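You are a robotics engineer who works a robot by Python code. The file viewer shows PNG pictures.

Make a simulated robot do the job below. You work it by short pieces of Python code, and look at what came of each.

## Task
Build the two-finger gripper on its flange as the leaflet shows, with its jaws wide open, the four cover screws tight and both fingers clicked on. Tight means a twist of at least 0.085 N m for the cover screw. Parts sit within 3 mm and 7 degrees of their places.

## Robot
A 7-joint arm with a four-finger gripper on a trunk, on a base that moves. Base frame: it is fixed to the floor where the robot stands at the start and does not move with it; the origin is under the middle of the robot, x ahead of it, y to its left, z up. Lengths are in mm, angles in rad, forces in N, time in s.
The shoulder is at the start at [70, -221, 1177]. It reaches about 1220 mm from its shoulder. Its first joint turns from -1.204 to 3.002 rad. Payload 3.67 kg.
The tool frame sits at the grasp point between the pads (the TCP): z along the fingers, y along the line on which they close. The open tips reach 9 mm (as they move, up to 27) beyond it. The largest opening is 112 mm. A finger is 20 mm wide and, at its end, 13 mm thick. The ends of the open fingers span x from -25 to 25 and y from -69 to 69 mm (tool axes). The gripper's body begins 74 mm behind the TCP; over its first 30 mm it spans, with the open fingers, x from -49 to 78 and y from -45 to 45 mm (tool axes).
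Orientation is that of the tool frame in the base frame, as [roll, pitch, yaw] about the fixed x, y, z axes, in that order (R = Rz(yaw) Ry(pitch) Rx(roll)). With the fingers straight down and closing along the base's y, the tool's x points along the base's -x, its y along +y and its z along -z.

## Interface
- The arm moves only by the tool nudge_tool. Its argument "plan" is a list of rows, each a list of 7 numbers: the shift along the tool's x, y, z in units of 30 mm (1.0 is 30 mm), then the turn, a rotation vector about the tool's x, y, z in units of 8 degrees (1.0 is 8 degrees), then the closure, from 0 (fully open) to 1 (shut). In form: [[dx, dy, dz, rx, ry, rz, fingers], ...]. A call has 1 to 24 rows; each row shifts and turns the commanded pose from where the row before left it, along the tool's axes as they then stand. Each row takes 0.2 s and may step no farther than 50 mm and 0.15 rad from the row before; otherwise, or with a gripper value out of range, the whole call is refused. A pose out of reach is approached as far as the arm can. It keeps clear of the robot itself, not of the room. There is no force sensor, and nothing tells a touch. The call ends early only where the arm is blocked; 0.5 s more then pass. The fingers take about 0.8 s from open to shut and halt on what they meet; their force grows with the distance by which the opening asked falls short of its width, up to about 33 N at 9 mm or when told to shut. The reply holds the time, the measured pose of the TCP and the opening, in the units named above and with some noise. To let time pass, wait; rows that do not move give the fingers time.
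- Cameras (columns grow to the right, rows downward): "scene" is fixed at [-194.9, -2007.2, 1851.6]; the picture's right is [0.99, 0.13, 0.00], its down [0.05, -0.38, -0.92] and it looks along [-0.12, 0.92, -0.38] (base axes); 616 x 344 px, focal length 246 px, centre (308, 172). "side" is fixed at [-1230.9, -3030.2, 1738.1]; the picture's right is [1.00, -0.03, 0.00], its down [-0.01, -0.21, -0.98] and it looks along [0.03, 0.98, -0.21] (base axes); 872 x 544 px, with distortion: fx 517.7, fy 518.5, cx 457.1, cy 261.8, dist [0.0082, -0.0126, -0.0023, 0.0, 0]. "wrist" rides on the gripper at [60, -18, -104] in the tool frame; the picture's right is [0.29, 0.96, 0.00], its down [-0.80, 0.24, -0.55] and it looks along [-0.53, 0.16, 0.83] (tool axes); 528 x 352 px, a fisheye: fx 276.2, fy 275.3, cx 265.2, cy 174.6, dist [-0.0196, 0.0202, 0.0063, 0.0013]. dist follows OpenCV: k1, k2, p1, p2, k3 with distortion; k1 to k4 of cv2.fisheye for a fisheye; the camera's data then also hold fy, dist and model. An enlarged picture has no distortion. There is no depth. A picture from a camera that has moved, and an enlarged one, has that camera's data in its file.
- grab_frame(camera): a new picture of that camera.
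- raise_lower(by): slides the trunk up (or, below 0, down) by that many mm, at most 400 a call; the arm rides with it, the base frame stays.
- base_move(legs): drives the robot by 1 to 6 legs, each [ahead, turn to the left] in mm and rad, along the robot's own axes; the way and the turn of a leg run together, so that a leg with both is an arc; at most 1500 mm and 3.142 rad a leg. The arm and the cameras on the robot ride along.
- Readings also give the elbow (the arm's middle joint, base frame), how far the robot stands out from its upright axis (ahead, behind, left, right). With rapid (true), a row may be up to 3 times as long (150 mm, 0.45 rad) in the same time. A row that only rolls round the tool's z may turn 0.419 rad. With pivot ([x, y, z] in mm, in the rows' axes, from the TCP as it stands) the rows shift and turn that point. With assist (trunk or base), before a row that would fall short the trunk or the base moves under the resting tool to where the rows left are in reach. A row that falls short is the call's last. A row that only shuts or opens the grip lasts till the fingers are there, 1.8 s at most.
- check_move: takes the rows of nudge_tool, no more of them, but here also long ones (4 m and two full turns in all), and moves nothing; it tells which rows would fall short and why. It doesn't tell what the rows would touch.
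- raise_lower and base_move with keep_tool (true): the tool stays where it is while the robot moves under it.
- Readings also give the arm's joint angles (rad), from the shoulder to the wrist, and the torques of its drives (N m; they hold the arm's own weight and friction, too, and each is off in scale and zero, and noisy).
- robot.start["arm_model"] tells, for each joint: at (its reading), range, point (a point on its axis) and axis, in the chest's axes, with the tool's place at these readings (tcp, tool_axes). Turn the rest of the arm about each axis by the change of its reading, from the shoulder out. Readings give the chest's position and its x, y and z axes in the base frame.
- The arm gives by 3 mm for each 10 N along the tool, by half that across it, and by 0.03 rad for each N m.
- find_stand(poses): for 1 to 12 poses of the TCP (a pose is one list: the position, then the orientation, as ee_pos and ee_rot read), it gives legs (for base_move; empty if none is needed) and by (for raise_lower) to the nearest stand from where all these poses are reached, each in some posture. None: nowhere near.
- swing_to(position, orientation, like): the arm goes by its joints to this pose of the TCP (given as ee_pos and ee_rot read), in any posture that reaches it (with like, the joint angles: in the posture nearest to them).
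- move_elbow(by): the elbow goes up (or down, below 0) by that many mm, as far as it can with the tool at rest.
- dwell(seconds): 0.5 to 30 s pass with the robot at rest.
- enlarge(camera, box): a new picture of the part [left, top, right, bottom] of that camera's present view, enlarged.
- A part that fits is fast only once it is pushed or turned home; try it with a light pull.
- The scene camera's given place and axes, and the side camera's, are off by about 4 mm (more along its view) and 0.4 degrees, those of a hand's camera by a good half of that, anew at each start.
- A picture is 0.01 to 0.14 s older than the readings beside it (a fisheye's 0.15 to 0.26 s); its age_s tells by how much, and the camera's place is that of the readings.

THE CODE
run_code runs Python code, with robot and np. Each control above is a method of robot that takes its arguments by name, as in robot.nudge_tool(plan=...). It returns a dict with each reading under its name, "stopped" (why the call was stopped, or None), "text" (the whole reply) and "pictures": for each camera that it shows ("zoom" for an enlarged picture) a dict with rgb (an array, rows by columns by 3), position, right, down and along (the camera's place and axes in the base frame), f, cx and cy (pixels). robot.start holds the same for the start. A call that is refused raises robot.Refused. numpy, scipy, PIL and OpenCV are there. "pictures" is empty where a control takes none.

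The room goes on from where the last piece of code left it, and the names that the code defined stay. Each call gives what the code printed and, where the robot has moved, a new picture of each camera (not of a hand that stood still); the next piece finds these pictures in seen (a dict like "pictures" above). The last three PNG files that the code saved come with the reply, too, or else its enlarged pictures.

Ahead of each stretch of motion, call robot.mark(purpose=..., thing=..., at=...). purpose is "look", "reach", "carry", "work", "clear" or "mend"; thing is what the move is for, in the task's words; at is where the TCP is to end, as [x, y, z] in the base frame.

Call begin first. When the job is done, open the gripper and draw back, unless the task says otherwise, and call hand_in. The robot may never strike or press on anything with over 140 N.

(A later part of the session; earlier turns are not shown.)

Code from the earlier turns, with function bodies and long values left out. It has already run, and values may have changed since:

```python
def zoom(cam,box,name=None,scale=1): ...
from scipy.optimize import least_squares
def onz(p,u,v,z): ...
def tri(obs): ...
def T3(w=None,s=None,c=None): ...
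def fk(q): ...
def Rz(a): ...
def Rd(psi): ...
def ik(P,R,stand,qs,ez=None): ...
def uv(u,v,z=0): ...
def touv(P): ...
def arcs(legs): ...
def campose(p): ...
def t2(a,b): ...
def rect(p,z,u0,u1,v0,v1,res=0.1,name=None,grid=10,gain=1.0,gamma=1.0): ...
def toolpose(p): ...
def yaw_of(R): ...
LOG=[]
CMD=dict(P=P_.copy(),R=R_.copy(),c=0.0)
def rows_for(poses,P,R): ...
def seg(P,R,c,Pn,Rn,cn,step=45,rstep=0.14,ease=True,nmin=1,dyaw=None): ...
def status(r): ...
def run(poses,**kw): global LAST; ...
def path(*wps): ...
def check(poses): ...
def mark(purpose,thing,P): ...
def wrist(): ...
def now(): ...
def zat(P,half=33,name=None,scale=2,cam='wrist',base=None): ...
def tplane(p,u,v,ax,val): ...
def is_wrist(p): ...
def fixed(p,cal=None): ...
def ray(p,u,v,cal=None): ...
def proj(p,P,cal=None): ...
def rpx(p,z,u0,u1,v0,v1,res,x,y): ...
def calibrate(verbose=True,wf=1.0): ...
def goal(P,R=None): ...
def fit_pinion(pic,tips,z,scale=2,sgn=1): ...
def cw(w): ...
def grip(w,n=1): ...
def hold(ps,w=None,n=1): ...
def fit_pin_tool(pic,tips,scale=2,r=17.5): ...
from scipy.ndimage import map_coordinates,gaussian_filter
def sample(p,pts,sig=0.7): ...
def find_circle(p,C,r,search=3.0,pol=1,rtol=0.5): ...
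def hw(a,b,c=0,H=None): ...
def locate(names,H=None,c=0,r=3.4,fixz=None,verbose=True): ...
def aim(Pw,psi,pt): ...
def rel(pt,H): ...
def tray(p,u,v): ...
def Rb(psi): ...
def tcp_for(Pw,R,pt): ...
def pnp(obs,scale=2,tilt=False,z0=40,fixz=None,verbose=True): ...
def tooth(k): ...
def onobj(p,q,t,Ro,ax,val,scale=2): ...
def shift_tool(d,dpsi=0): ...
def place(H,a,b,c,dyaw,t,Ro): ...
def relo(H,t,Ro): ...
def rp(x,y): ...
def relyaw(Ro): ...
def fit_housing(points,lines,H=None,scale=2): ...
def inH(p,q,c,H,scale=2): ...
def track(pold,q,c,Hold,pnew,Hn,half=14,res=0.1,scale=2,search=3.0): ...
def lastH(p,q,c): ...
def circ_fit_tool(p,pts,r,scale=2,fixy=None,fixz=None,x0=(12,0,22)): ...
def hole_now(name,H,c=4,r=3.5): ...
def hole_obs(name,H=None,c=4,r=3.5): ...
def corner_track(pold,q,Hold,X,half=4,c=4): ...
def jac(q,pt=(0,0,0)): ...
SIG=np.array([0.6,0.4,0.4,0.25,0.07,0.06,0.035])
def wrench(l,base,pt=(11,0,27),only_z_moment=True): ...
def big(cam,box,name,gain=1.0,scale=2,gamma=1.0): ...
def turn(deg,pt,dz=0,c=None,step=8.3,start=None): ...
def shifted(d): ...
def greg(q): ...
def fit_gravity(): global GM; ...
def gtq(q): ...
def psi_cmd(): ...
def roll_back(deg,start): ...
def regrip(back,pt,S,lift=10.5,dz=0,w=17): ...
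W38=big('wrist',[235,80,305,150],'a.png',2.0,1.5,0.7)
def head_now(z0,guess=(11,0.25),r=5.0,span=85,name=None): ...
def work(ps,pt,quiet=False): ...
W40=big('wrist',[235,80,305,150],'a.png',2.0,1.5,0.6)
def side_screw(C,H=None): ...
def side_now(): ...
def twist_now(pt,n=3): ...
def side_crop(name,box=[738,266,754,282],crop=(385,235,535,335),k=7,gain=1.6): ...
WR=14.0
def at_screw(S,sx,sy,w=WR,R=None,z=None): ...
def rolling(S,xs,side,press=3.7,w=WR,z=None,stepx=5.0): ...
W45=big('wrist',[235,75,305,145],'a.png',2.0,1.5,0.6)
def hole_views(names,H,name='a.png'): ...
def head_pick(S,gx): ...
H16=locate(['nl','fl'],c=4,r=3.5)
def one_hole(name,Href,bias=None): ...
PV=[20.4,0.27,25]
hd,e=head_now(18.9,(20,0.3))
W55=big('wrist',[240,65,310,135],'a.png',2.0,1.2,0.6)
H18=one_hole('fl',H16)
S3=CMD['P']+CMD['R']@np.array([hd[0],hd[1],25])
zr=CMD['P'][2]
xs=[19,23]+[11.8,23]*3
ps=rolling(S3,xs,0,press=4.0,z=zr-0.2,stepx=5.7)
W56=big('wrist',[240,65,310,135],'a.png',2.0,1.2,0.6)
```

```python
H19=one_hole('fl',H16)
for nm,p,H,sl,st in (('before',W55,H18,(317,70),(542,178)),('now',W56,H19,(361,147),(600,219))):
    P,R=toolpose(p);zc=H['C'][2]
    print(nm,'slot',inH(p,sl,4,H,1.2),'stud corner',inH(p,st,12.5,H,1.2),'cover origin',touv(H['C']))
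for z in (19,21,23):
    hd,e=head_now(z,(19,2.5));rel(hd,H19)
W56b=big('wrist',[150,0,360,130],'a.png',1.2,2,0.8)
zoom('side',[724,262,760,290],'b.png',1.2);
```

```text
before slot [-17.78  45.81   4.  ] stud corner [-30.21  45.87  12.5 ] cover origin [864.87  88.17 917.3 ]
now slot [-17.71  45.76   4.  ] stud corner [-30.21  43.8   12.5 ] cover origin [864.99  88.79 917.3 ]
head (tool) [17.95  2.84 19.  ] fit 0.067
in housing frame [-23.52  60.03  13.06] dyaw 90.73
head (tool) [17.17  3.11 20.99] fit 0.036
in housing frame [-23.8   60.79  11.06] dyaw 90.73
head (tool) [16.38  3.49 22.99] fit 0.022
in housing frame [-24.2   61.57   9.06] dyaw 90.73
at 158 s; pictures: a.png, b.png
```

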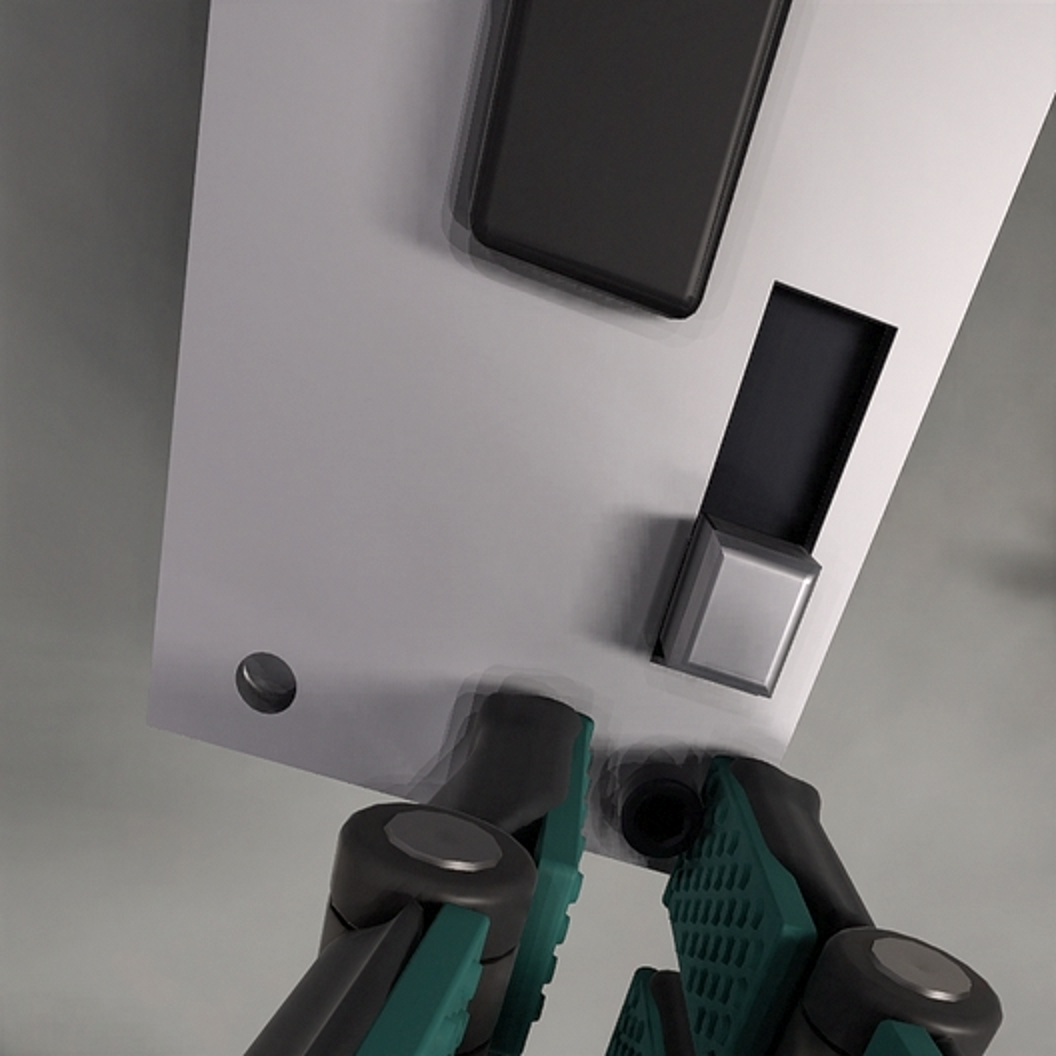

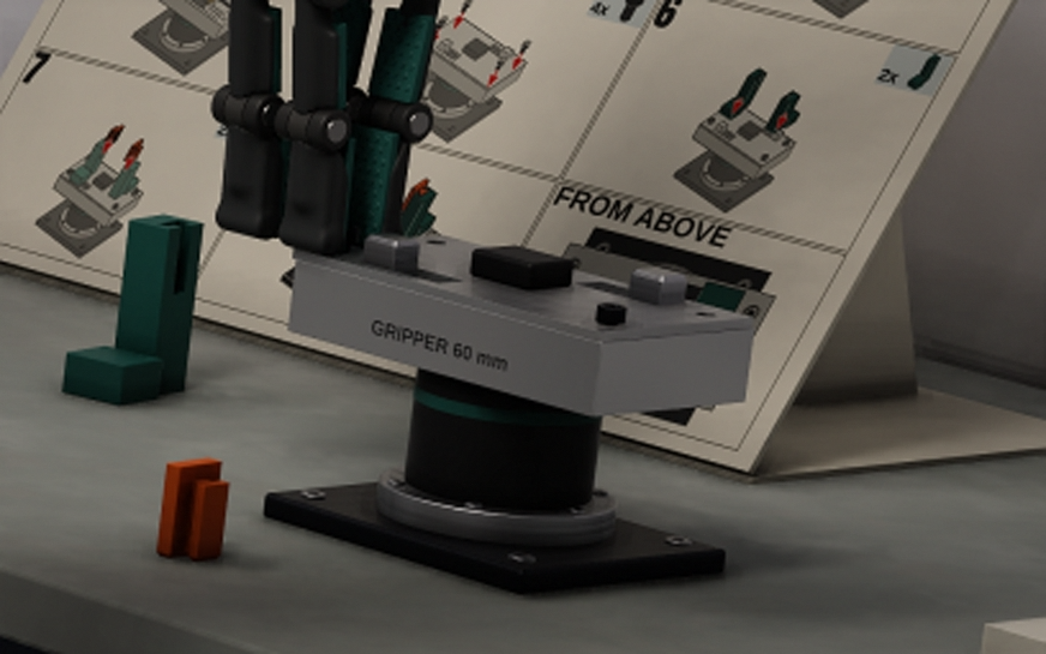

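```python
def head_size(p,z0,guess,span=95):
    P,R=toolpose(p);C=P+R@np.array([guess[0],guess[1],z0]);o=fixed(p)['position'];a0=np.arctan2(*(C-o)[1::-1])
    a=a0+np.radians(np.arange(-span,span+1,3));D=np.stack([np.cos(a),np.sin(a),0*a],1);r=4.95
    for it in range(3):
        rr=np.arange(r-.6,r+.61,0.02);prof=sample(p,C+D[:,None]*rr[None,:,None]);gr=np.gradient(prof,axis=1)
        k=np.argmax(gr[:,2:-2],1)+2;pts=C[:2]+D[:,:2]*rr[k][:,None]
        s=least_squares(lambda x:np.linalg.norm(pts-x[:2],axis=1)-x[2],[*C[:2],r],loss='cauchy',f_scale=0.04);C[:2]=s.x[:2];r=s.x[2]
    return R.T@(C-P),r,np.median(np.abs(s.fun))
print('W55',head_size(W55,19,(19.0,-0.8)))
print('W56',head_size(W56,19,(17.95,2.84)))
print('W38 (gap ~4.1)',head_size(W38,19,(11.3,-0.2)),toolpose(W38)[0][2])
print('W40 (gap ~3.2)',head_size(W40,19,(12.5,0.1)),toolpose(W40)[0][2])
print('W45',head_size(W45,19,(14.6,1.3)),toolpose(W45)[0][2])
side_crop('a.png',k=6);
```

```text
W55 (array([19.17, -0.75, 19.  ]), np.float64(5.159139965101724), np.float64(0.0816509132366976))
W56 (array([17.77,  2.75, 19.  ]), np.float64(4.818681976262141), np.float64(0.021009903521125306))
W38 (gap ~4.1) (array([11.32, -0.23, 19.  ]), np.float64(4.781682306542673), np.float64(0.01708280364631909)) 949.1731780757412
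W40 (gap ~3.2) (array([12.33,  0.05, 19.  ]), np.float64(4.7928566640212615), np.float64(0.01934487525530182)) 948.8771039093501
W45 (array([14.56,  1.46, 19.  ]), np.float64(4.665108170109941), np.float64(0.023690907688768803)) 949.4502560034814
at 158 s; pictures: a.png
```

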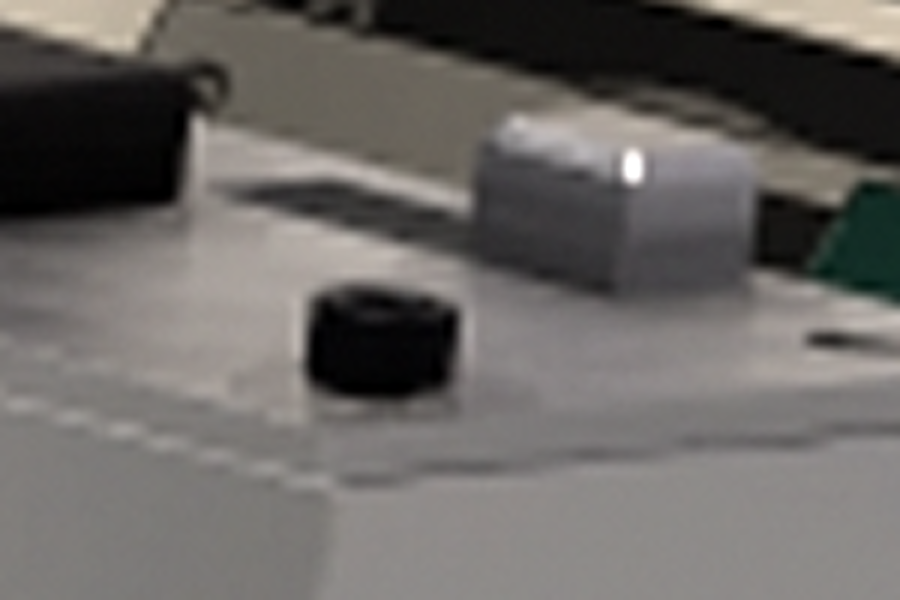

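```python
print(CMD, S3)
zoom('side',[724,262,760,290],'b.png',1.2)
p=wrist()
from PIL import Image
Image.fromarray(p['rgb']).resize((1056,704)).save('w.png')
```

```text
{'P': array([754.72, 420.58, 949.45]), 'R': array([[ 0.31, -0.95,  0.  ],
       [-0.95, -0.31,  0.  ],
       [ 0.  ,  0.  , -1.  ]]), 'c': 0.875} [756.53 401.19 924.95]
at 158 s; pictures: b.png, w.png
```

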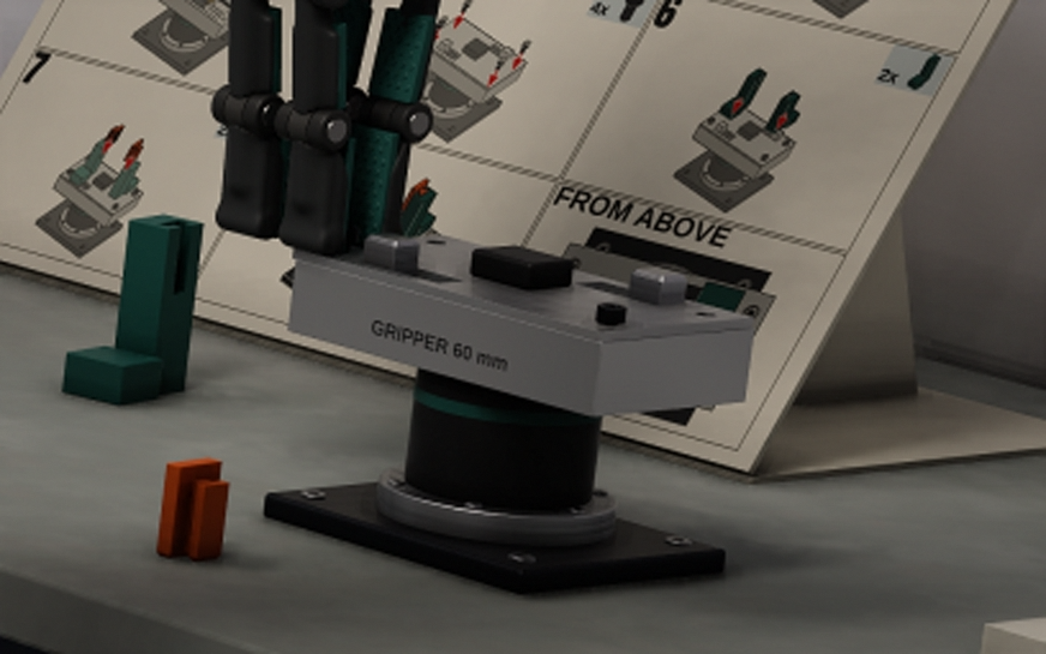

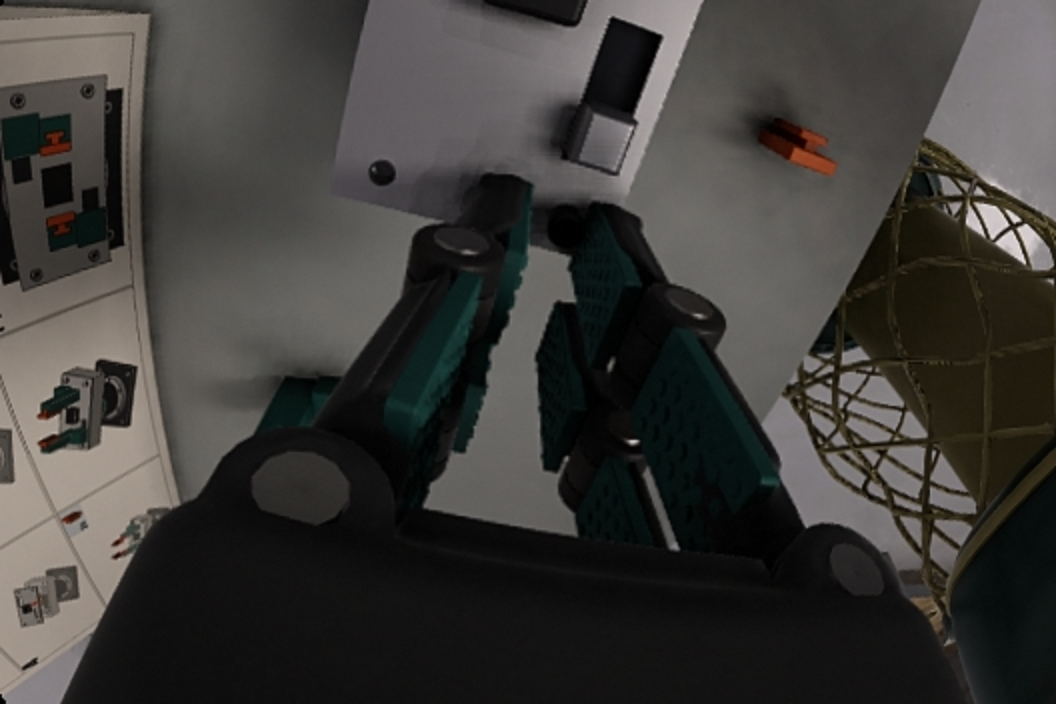

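```python
pw=wrist()
p=zat(S3,22,base=pw)
im=np.clip(((p['rgb']/255.)**0.5)*255*1.5,0,255).astype(np.uint8)
Image.fromarray(im).resize((1056,1056),Image.BICUBIC).save('h.png')
print(p['rgb'].shape)
```

```text
(528, 528, 3)
at 158 s; pictures: h.png
```

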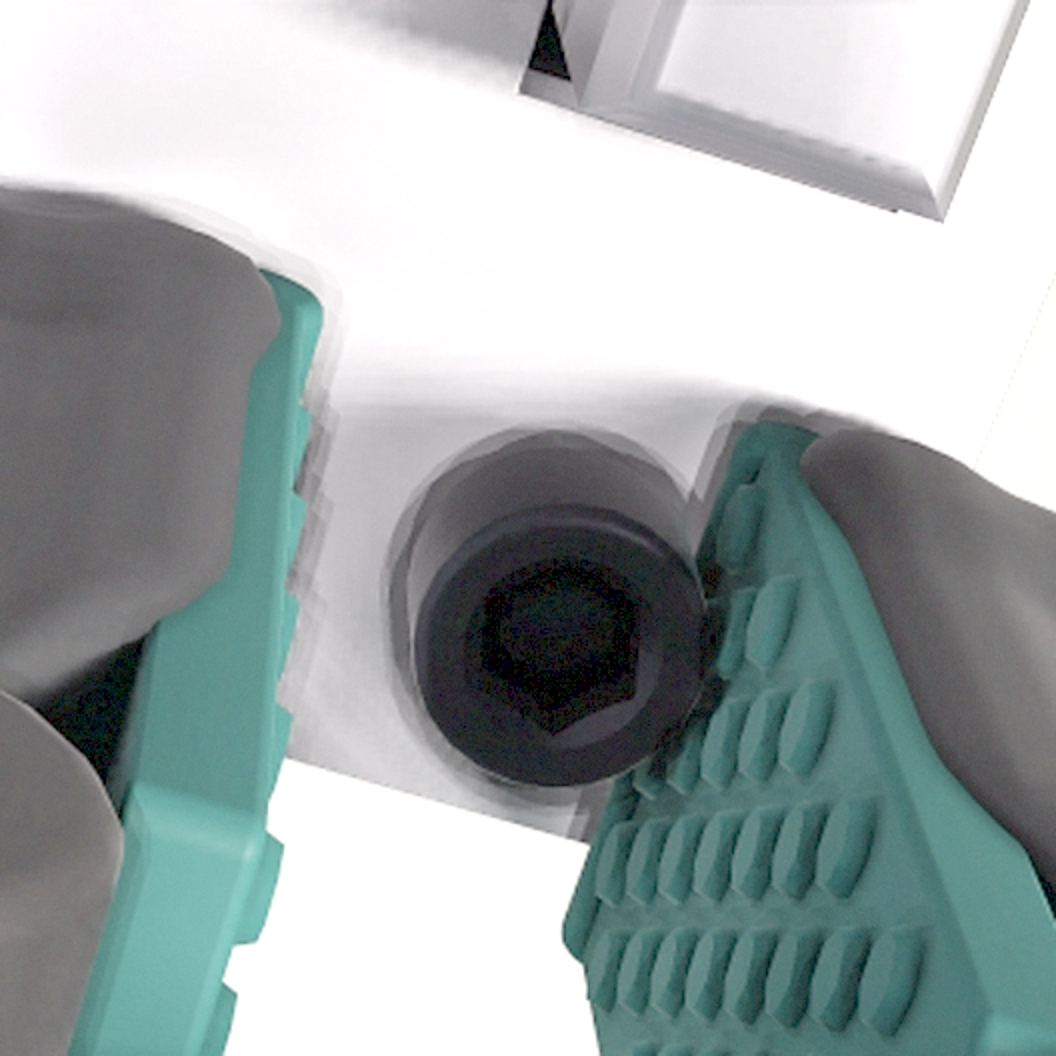

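```python
def hex_now(z0=23.0,guess=(17,3),name=None,navg=3):
    """angle of the socket (deg, mod 60, clockwise +) in the tool frame and in the base frame"""
    q,e=head_now(z0,guess)
    P,R=now();pw=wrist();C=P+R@q
    g=np.arange(-6,6.01,0.04);GX,GY=np.meshgrid(g,g)
    pts=C+GX[...,None]*R[:,0]+GY[...,None]*R[:,1]
    im=0
    for i in range(navg):
        p=zat(C,22,base=pw)
        # keep the camera's place tied to this tool pose
        im=im+sample(p,pts)
    im=im/navg
    if name: Image.fromarray(np.clip((im/60.)**0.7*255,0,255).astype(np.uint8)).resize((900,900),Image.BICUBIC).save(name)
    return im,g
im,g=hex_now(name='h.png')
```

```text
head (tool) [16.38  3.5  23.  ] fit 0.044
at 158 s; pictures: h.png
```

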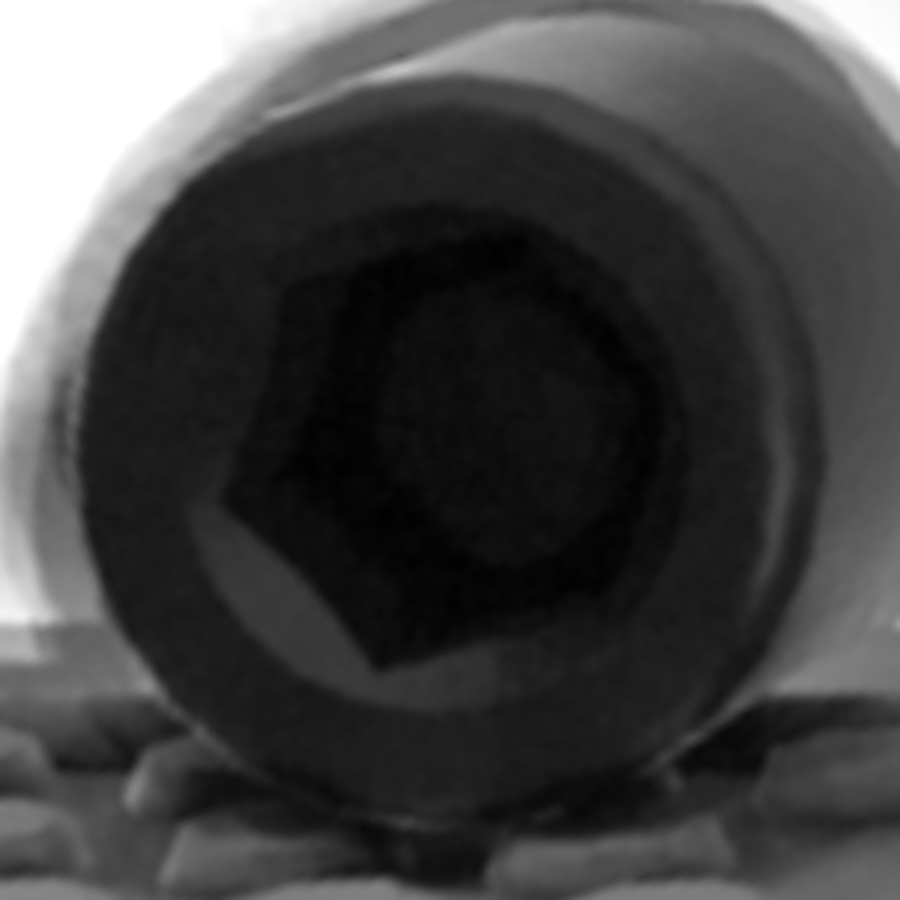

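```python
def hex_ang(z0=23.0,guess=(17,3),name=None):
    im,g=hex_now(z0,guess,name)
    a=np.radians(np.arange(0,360,2));rr=np.arange(2.45,2.95,0.05)
    X=rr[None]*np.cos(a)[:,None];Y=rr[None]*np.sin(a)[:,None]
    v=np.log(map_coordinates(im,[(Y+6)/0.04,(X+6)/0.04],order=1)+3).mean(1)
    h=-(v*np.exp(6j*a)).mean();ang=np.degrees(np.angle(h))/6%60
    P,R=now();yaw=np.degrees(np.arctan2(R[1,0],R[0,0]))
    print('hex tool %.1f  world(cw) %.1f  strength %.3f'%(ang,(ang-yaw)%60,abs(h)));return (ang-yaw)%60
hex_ang()
mark('work','second cover screw',CMD['P'])
ps=rolling(S3,[17,23,12.5,23,12.5,18],1,press=4.0,z=949.3,stepx=5.7)
work(hold(ps),(18,3,25))
a0=hex_ang(guess=(17.5,3),name='h0.png')
ps=rolling(S3,[18,21],1,press=4.0,z=949.3,stepx=5.7)
work(hold(ps),(21,3,25))
a1=hex_ang(guess=(20.3,3),name='h1.png')
print((a1-a0)%60)
```

```text
head (tool) [16.38  3.52 23.  ] fit 0.048
hex tool 47.0  world(cw) 59.0  strength 0.056
NOTE ["joints allow a turn about the tool's z of: [0.873, -5.934]"]
t 161.9 cam-tcp [845.87 167.21 949.41] yaw 108.09 err [-1.89  1.43  0.11] rot err(deg) [-0.17  0.26  0.09] ee-cam [-2.61 -1.9   0.49] w 15.0 stopped None
   q [2.18 0.62 0.85 2.2  1.81 1.04 2.93] tq [37.03 -6.55 15.54 -6.66 -1.3  -0.81  0.07] elbow [ 721.39 -235.97 1408.9 ]
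   force [5.87 1.93 0.42] twist 0.050
head (tool) [13.52  3.41 22.99] fit 0.002
hex tool 44.8  world(cw) 56.7  strength 0.048
NOTE ["joints allow a turn about the tool's z of: [0.873, -5.934]"]
t 162.5 cam-tcp [844.86 169.4  949.51] yaw 108.04 err [-2.89  0.63  0.21] rot err(deg) [-0.18  0.31  0.04] ee-cam [-1.35  0.87 -0.51] w 15.0 stopped None
   q [2.18 0.62 0.85 2.2  1.81 1.04 2.93] tq [37.12 -6.41 15.35 -6.75 -1.46 -0.83  0.02] elbow [ 726.38 -227.08 1409.  ]
   force [ 6.31  1.83 -0.05] twist 0.011
head (tool) [16.15  4.17 22.99] fit 0.192
hex tool 33.4  world(cw) 45.3  strength 0.032
48.62219308115786
at 162 s; pictures: scene, wrist, side, h0.png, h1.png
```

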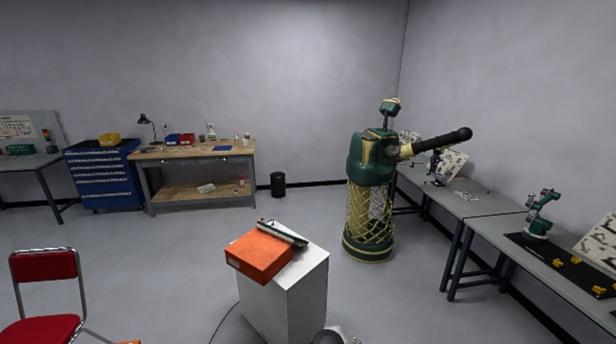

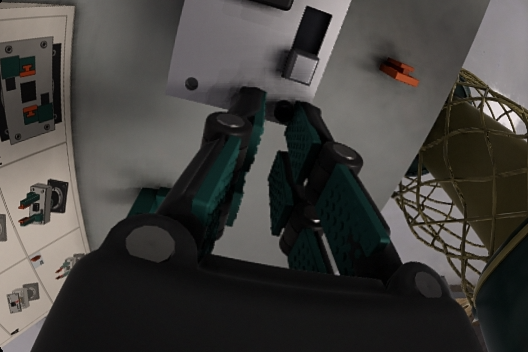

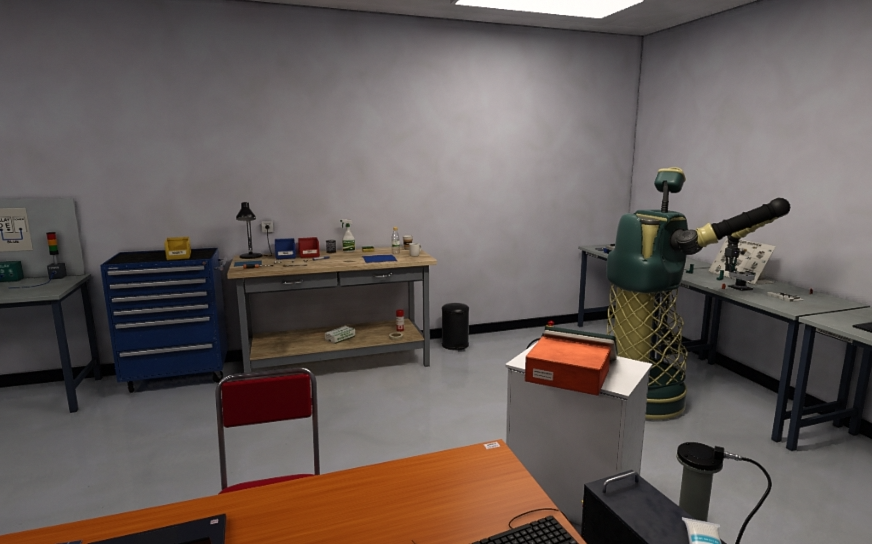

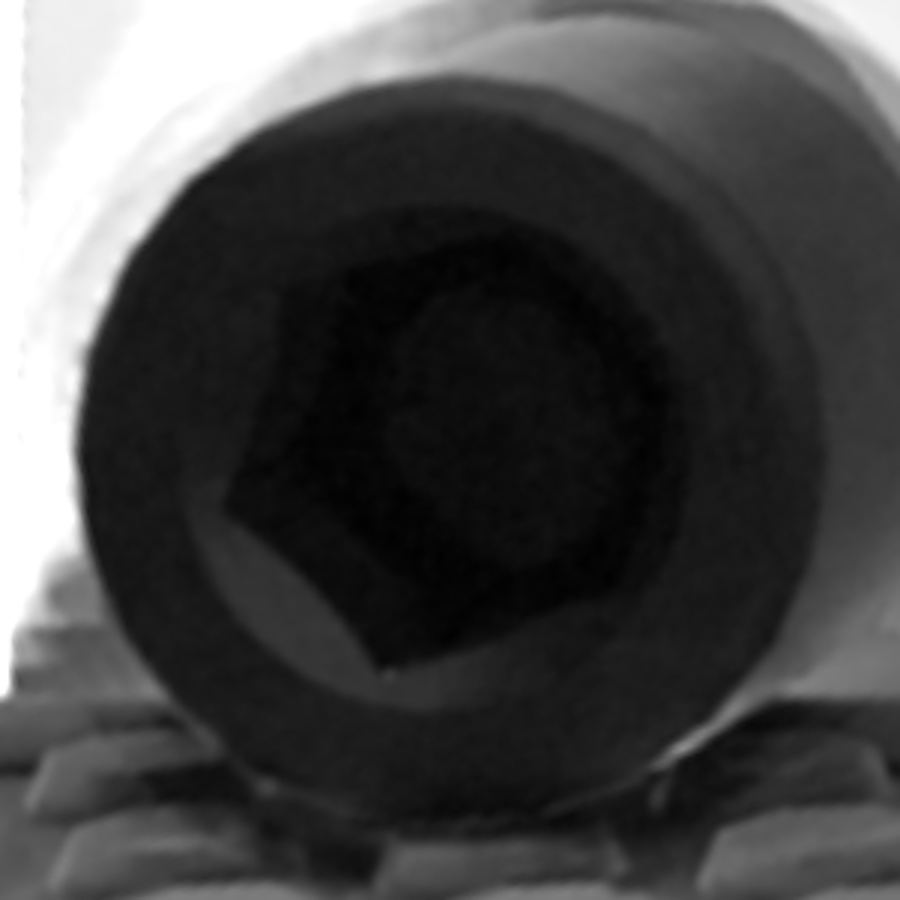

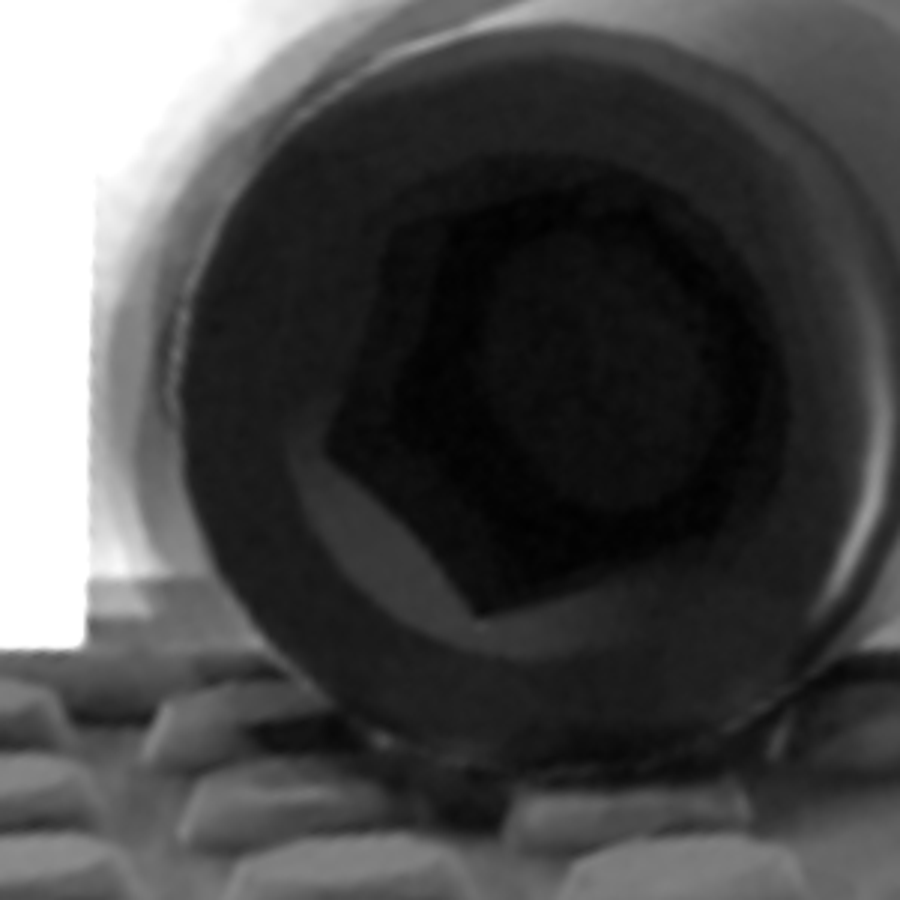

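```python
q,e=head_now(23.0,(19,3.3))
ps=[at_screw(S3,21,0.0,14,z=949.3)]
ps=hold(ps,0)
st=ps[-1]
print(check(ps+turn(45,(21,0.27,25),start=st)))
```

```text
head (tool) [16.2  4.  23. ] fit 0.184
every row is in reach
None
at 162 s; pictures: scene, wrist, side, 629_zoom.png
```

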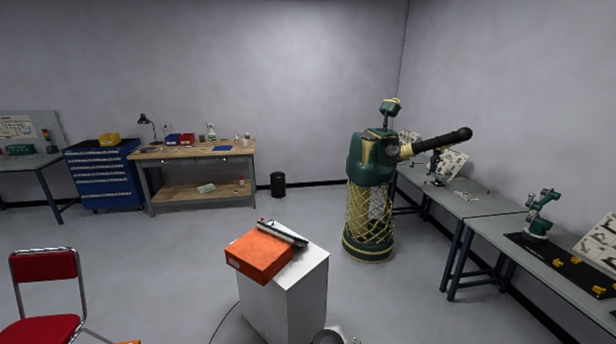

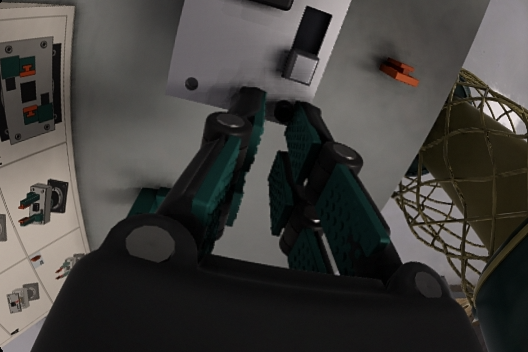

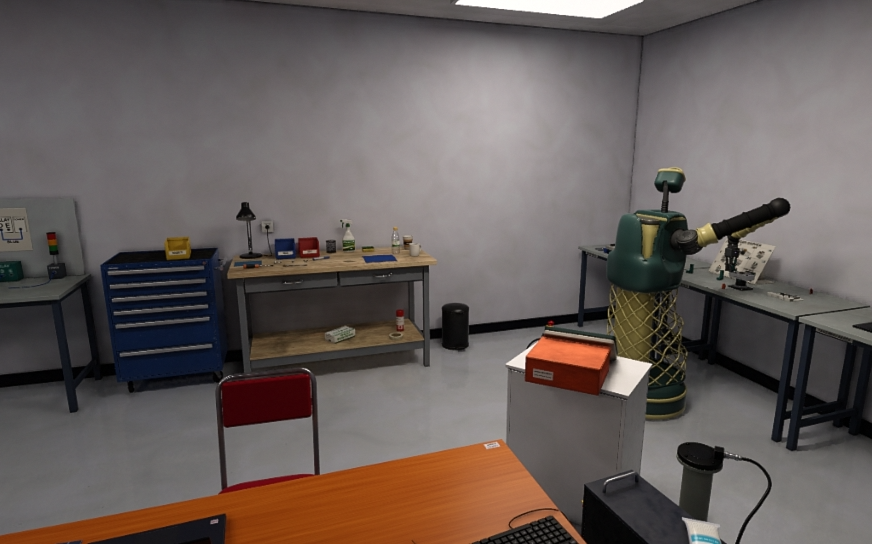

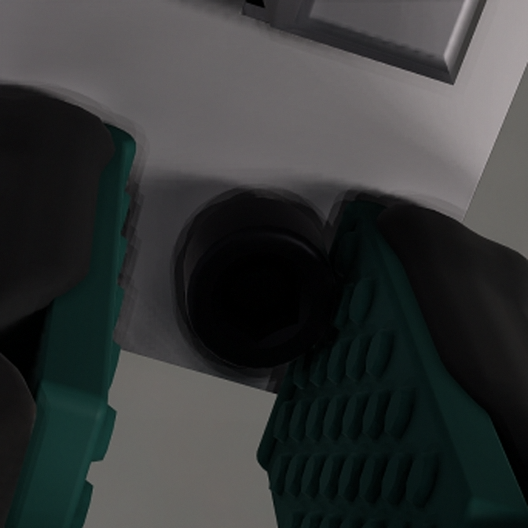

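```python
def head_now(z0,guess=(11,0.25),r=5.0,span=85,name=None,rng=4):
    """centre of the screw head's top (tool frame) at tool height z0, from the far half of its outline"""
    P,R=now();pw=wrist();C0=P+R@np.array([guess[0],guess[1],z0]);p=zat(C0,30,base=pw)
    o=fixed(p)['position'];a0=np.arctan2(*(C0-o)[1::-1]);a=a0+np.radians(np.arange(-span,span+1,5));D=np.stack([np.cos(a),np.sin(a),0*a],1)
    g=np.arange(-rng,rng+.01,0.25);GX,GY=np.meshgrid(g,g);off=np.stack([GX.ravel(),GY.ravel(),0*GX.ravel()],1)
    s=np.log(sample(p,C0+off[:,None]+D[None]*(r+.45))+6)-np.log(sample(p,C0+off[:,None]+D[None]*(r-.45))+6)
    sc=np.tanh(s).sum(1).reshape(GX.shape)
    from scipy.ndimage import maximum_filter
    pk=np.flatnonzero((sc==maximum_filter(sc,5)).ravel());pk=pk[np.argsort(-sc.ravel()[pk])][:4]
    best=None
    for i in pk:
        C=C0+off[i]
        for it in range(3):
            rr=np.arange(r-.6,r+.61,0.04);prof=np.log(sample(p,C+D[:,None]*rr[None,:,None])+6);gr=np.gradient(prof,axis=1)
            k=np.argmax(gr[:,2:-2],1)+2;pts=C[:2]+D[:,:2]*rr[k][:,None]
            s=least_squares(lambda x:np.linalg.norm(pts-x,axis=1)-r,C[:2],loss='cauchy',f_scale=0.08);C[:2]=s.x
        e=np.mean(np.minimum(np.abs(s.fun),0.3))
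        aa=np.radians(np.arange(0,360,15));DD=np.stack([np.cos(aa),np.sin(aa),0*aa],1)
        inner=np.mean(sample(p,C+DD*4.0))
        score=e+0.01*inner
        if best is None or score<best[0]: best=(score,C.copy(),e)
    C,e=best[1],best[2]
    q=R.T@(C-P);print('head (tool)',q,'fit',round(e,3));return q,e
head_now(23.0,(19,3.3))
run(hold([at_screw(S3,21,0.0,14,z=949.3)],n=1))
a0=hex_ang(guess=(20,0.3),name='h0.png')
```

```text
head (tool) [16.94  4.42 23.  ] fit 0.19
NOTE ["joints allow a turn about the tool's z of: [0.873, -5.934]"]
t 163.2 cam-tcp [842.87 170.5  948.98] yaw 108.26 err [-0.88  1.73 -0.32] rot err(deg) [-0.01 -0.01  0.26] ee-cam [ 0.02  1.44 -0.48] w 13.8 stopped None
   q [2.18 0.62 0.85 2.2  1.81 1.04 2.94] tq [36.21 -5.8  13.8  -2.88 -0.18  0.01  0.12] elbow [ 726.06 -230.97 1407.7 ]
head (tool) [19.62  2.21 23.  ] fit 0.059
hex tool 47.6  world(cw) 59.4  strength 0.058
at 163 s; pictures: scene, wrist, side, h0.png
```

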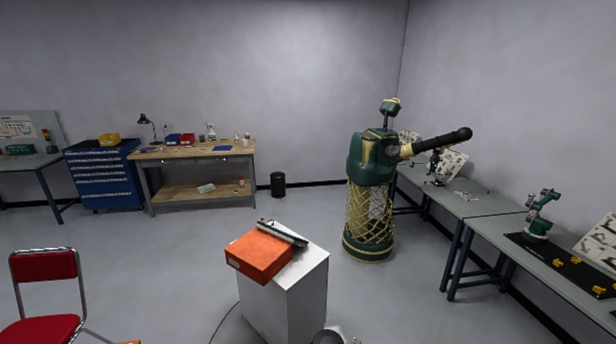

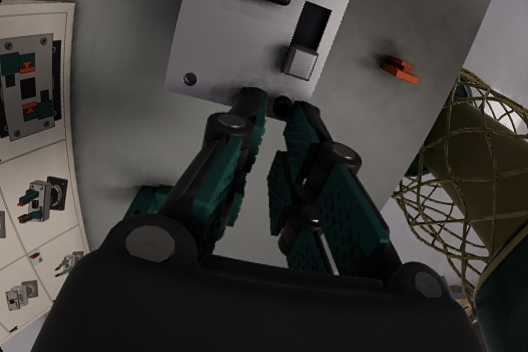

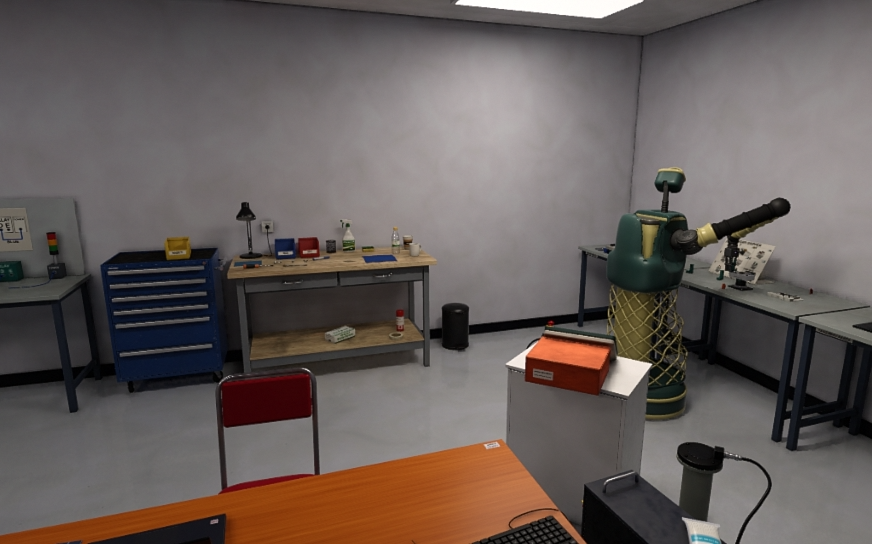

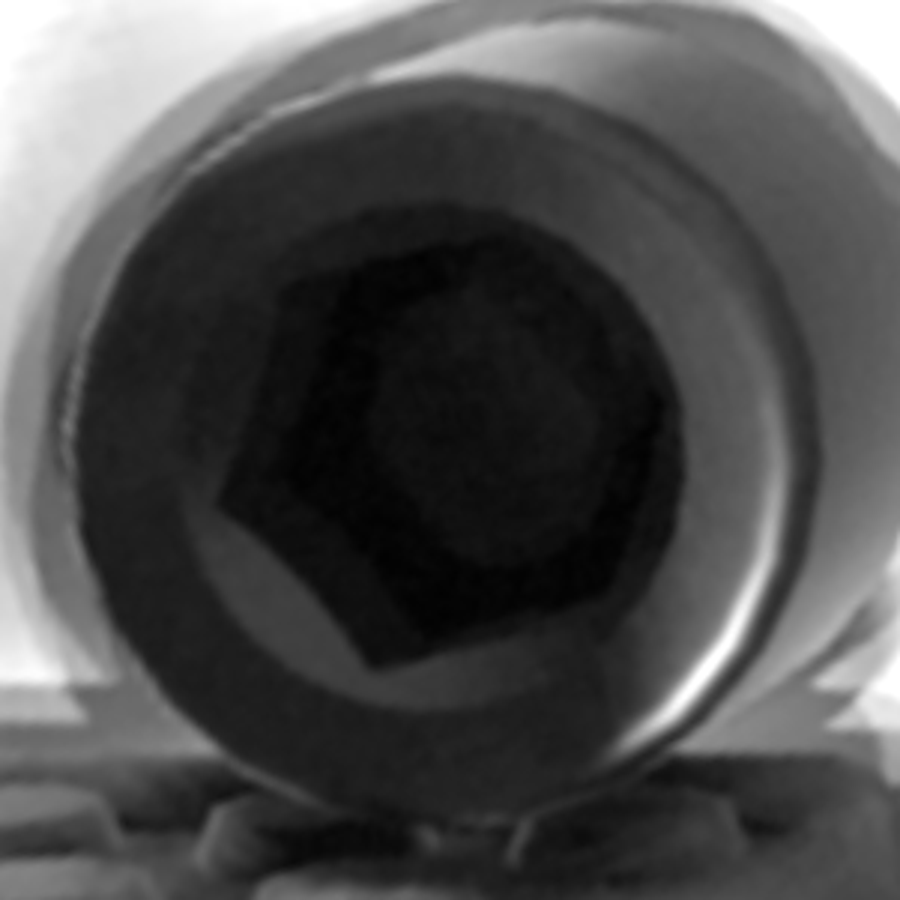

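```python
robot.dwell(seconds=0.5)
q,e=head_now(23.0,(20,1.2))
d=CMD['R']@np.array([0,q[1]-0.27,0]);print(d)
gx=q[0]
S3=CMD['P']+CMD['R']@np.array([q[0],q[1],25]);print(S3)
ps=hold([shifted(d)],0)
work(ps,(gx,0.27,25))
twist_now((gx,0.27,25),2)
a0=hex_ang(guess=(gx,0.3),name='h0.png')
```

```text
head (tool) [19.39  1.51 23.  ] fit 0.047
[-1.18 -0.38  0.  ]
[754.86 402.34 924.3 ]
NOTE ["joints allow a turn about the tool's z of: [0.873, -5.934]"]
t 164.3 cam-tcp [842.75 171.13 947.83] yaw 108.30 err [ 0.24  2.36 -1.47] rot err(deg) [-0.04 -0.07  0.3 ] ee-cam [-1.6   0.33  0.57] w 9.7 stopped None
   q [2.18 0.62 0.85 2.21 1.81 1.03 2.94] tq [36.24 -6.56 13.92 -3.01  0.11  0.19  0.09] elbow [ 726.48 -231.31 1407.3 ]
   force [-0.97 -0.54  1.61] twist -0.015
force [-0.45 -0.21  0.95] twist [-0.04  0.07]
head (tool) [19.17  1.11 23.  ] fit 0.149
hex tool 53.0  world(cw) 4.7  strength 0.043
at 165 s; pictures: scene, wrist, side, h0.png
```

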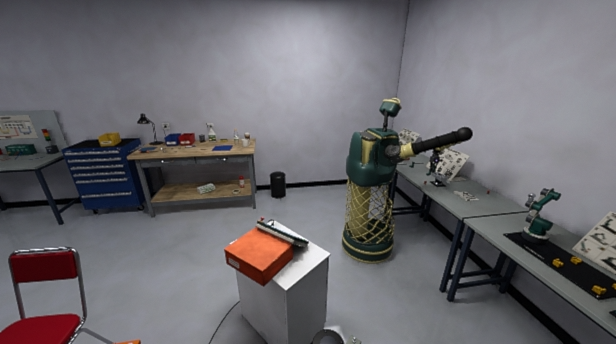

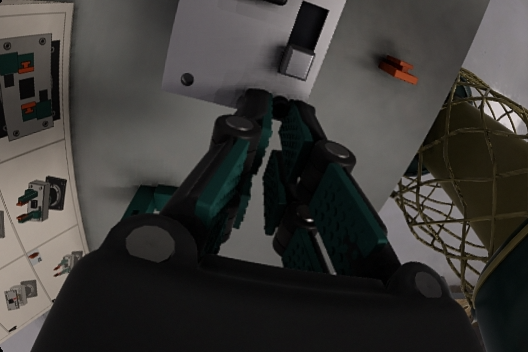

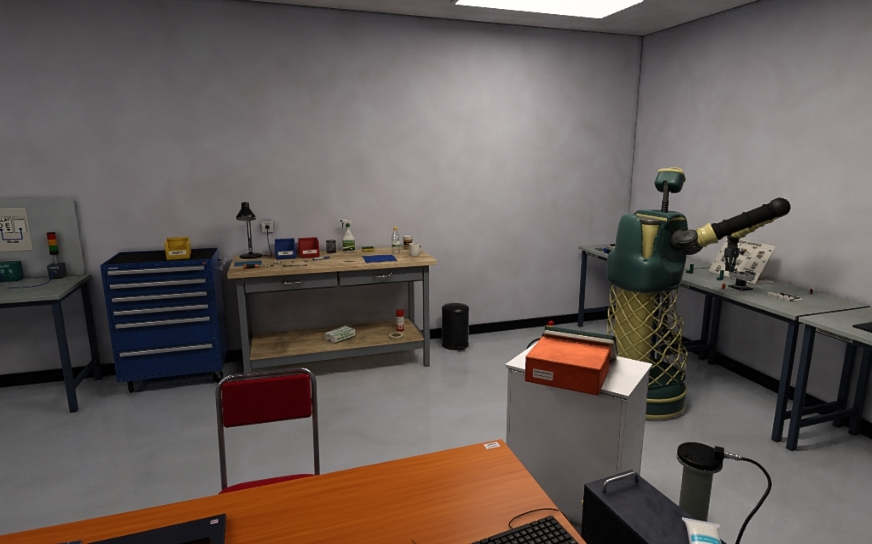

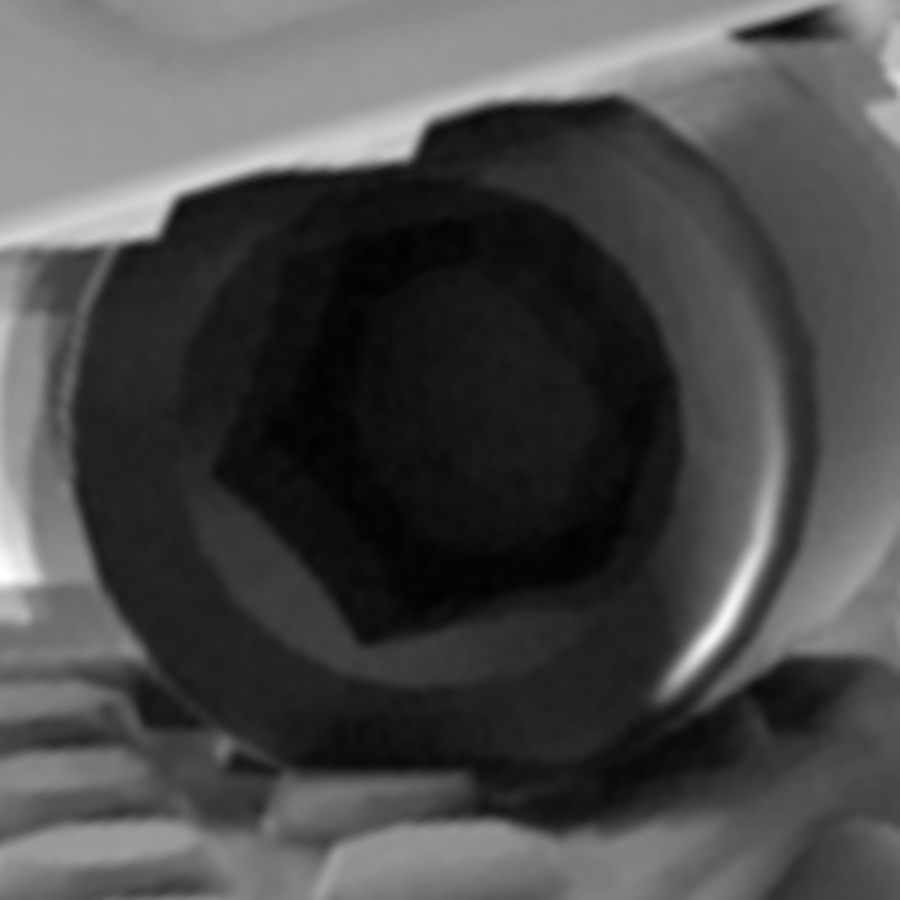

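```python
pt=(19.2,0.5,25)
work(turn(25,pt),pt)
twist_now(pt,4)
a1=hex_ang(guess=(19.2,0.6),name='h1.png')
```

```text
NOTE ["joints allow a turn about the tool's z of: [0.349, -6.283]"]
t 166.5 cam-tcp [850.   168.76 948.16] yaw 83.12 err [-0.59  1.99 -1.14] rot err(deg) [0.15 0.05 0.12] ee-cam [0.06 0.02 0.04] w 9.7 stopped None
   q [2.49 0.22 0.41 2.19 2.29 0.56 3.02] tq [34.89 -0.25  7.6  -4.48  0.29  0.33  0.04] elbow [ 679.65  -48.6  1562.1 ]
   force [-3.14  0.63  7.61] twist -0.085
force [-2.17 -0.48  7.28] twist [0.07 0.07 0.05 0.04]
head (tool) [19.38  1.02 23.  ] fit 0.136
hex tool 49.9  world(cw) 26.8  strength 0.061
at 169 s; pictures: scene, wrist, side, h1.png
```

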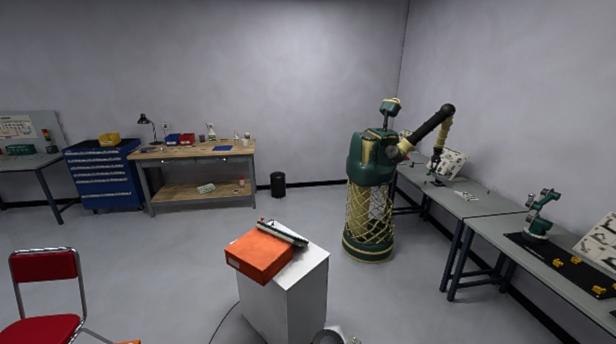

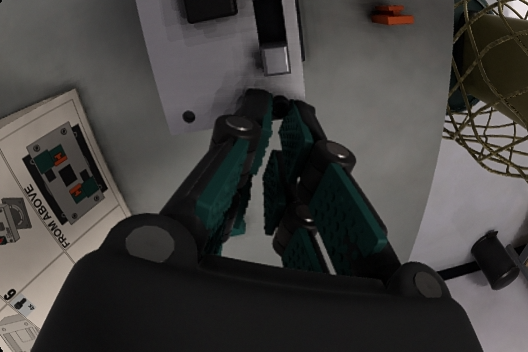

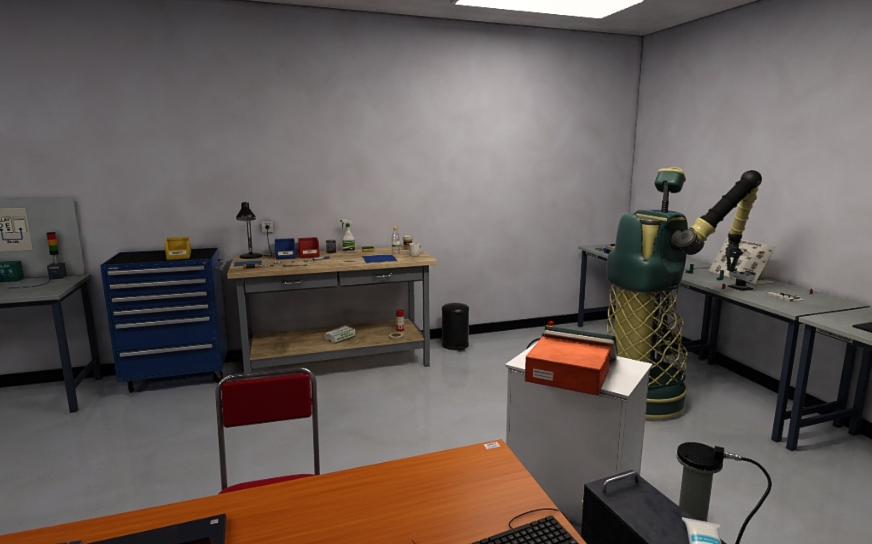

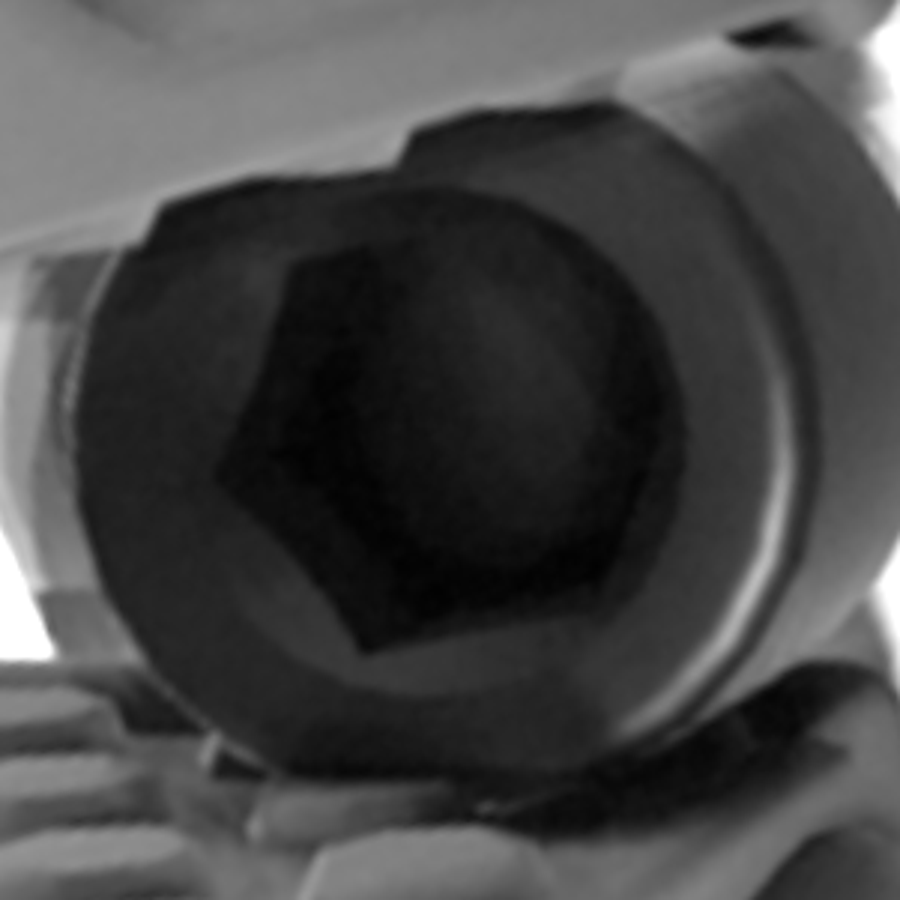

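```python
r=robot.grab_frame(camera='side');print(r['text'])
r=robot.check_move(plan=[[0,0,0,0,0,0,1]]);print(r['text'])
zoom('side',[724,262,760,290],'b.png',1.2)
print(SIG,len(LOG),sum(l.get('free',True) for l in LOG))
```

```text
taken
every row is in reach
[0.6  0.4  0.4  0.25 0.07 0.06 0.04] 73 39
at 169 s; pictures: scene, wrist, side, b.png
```

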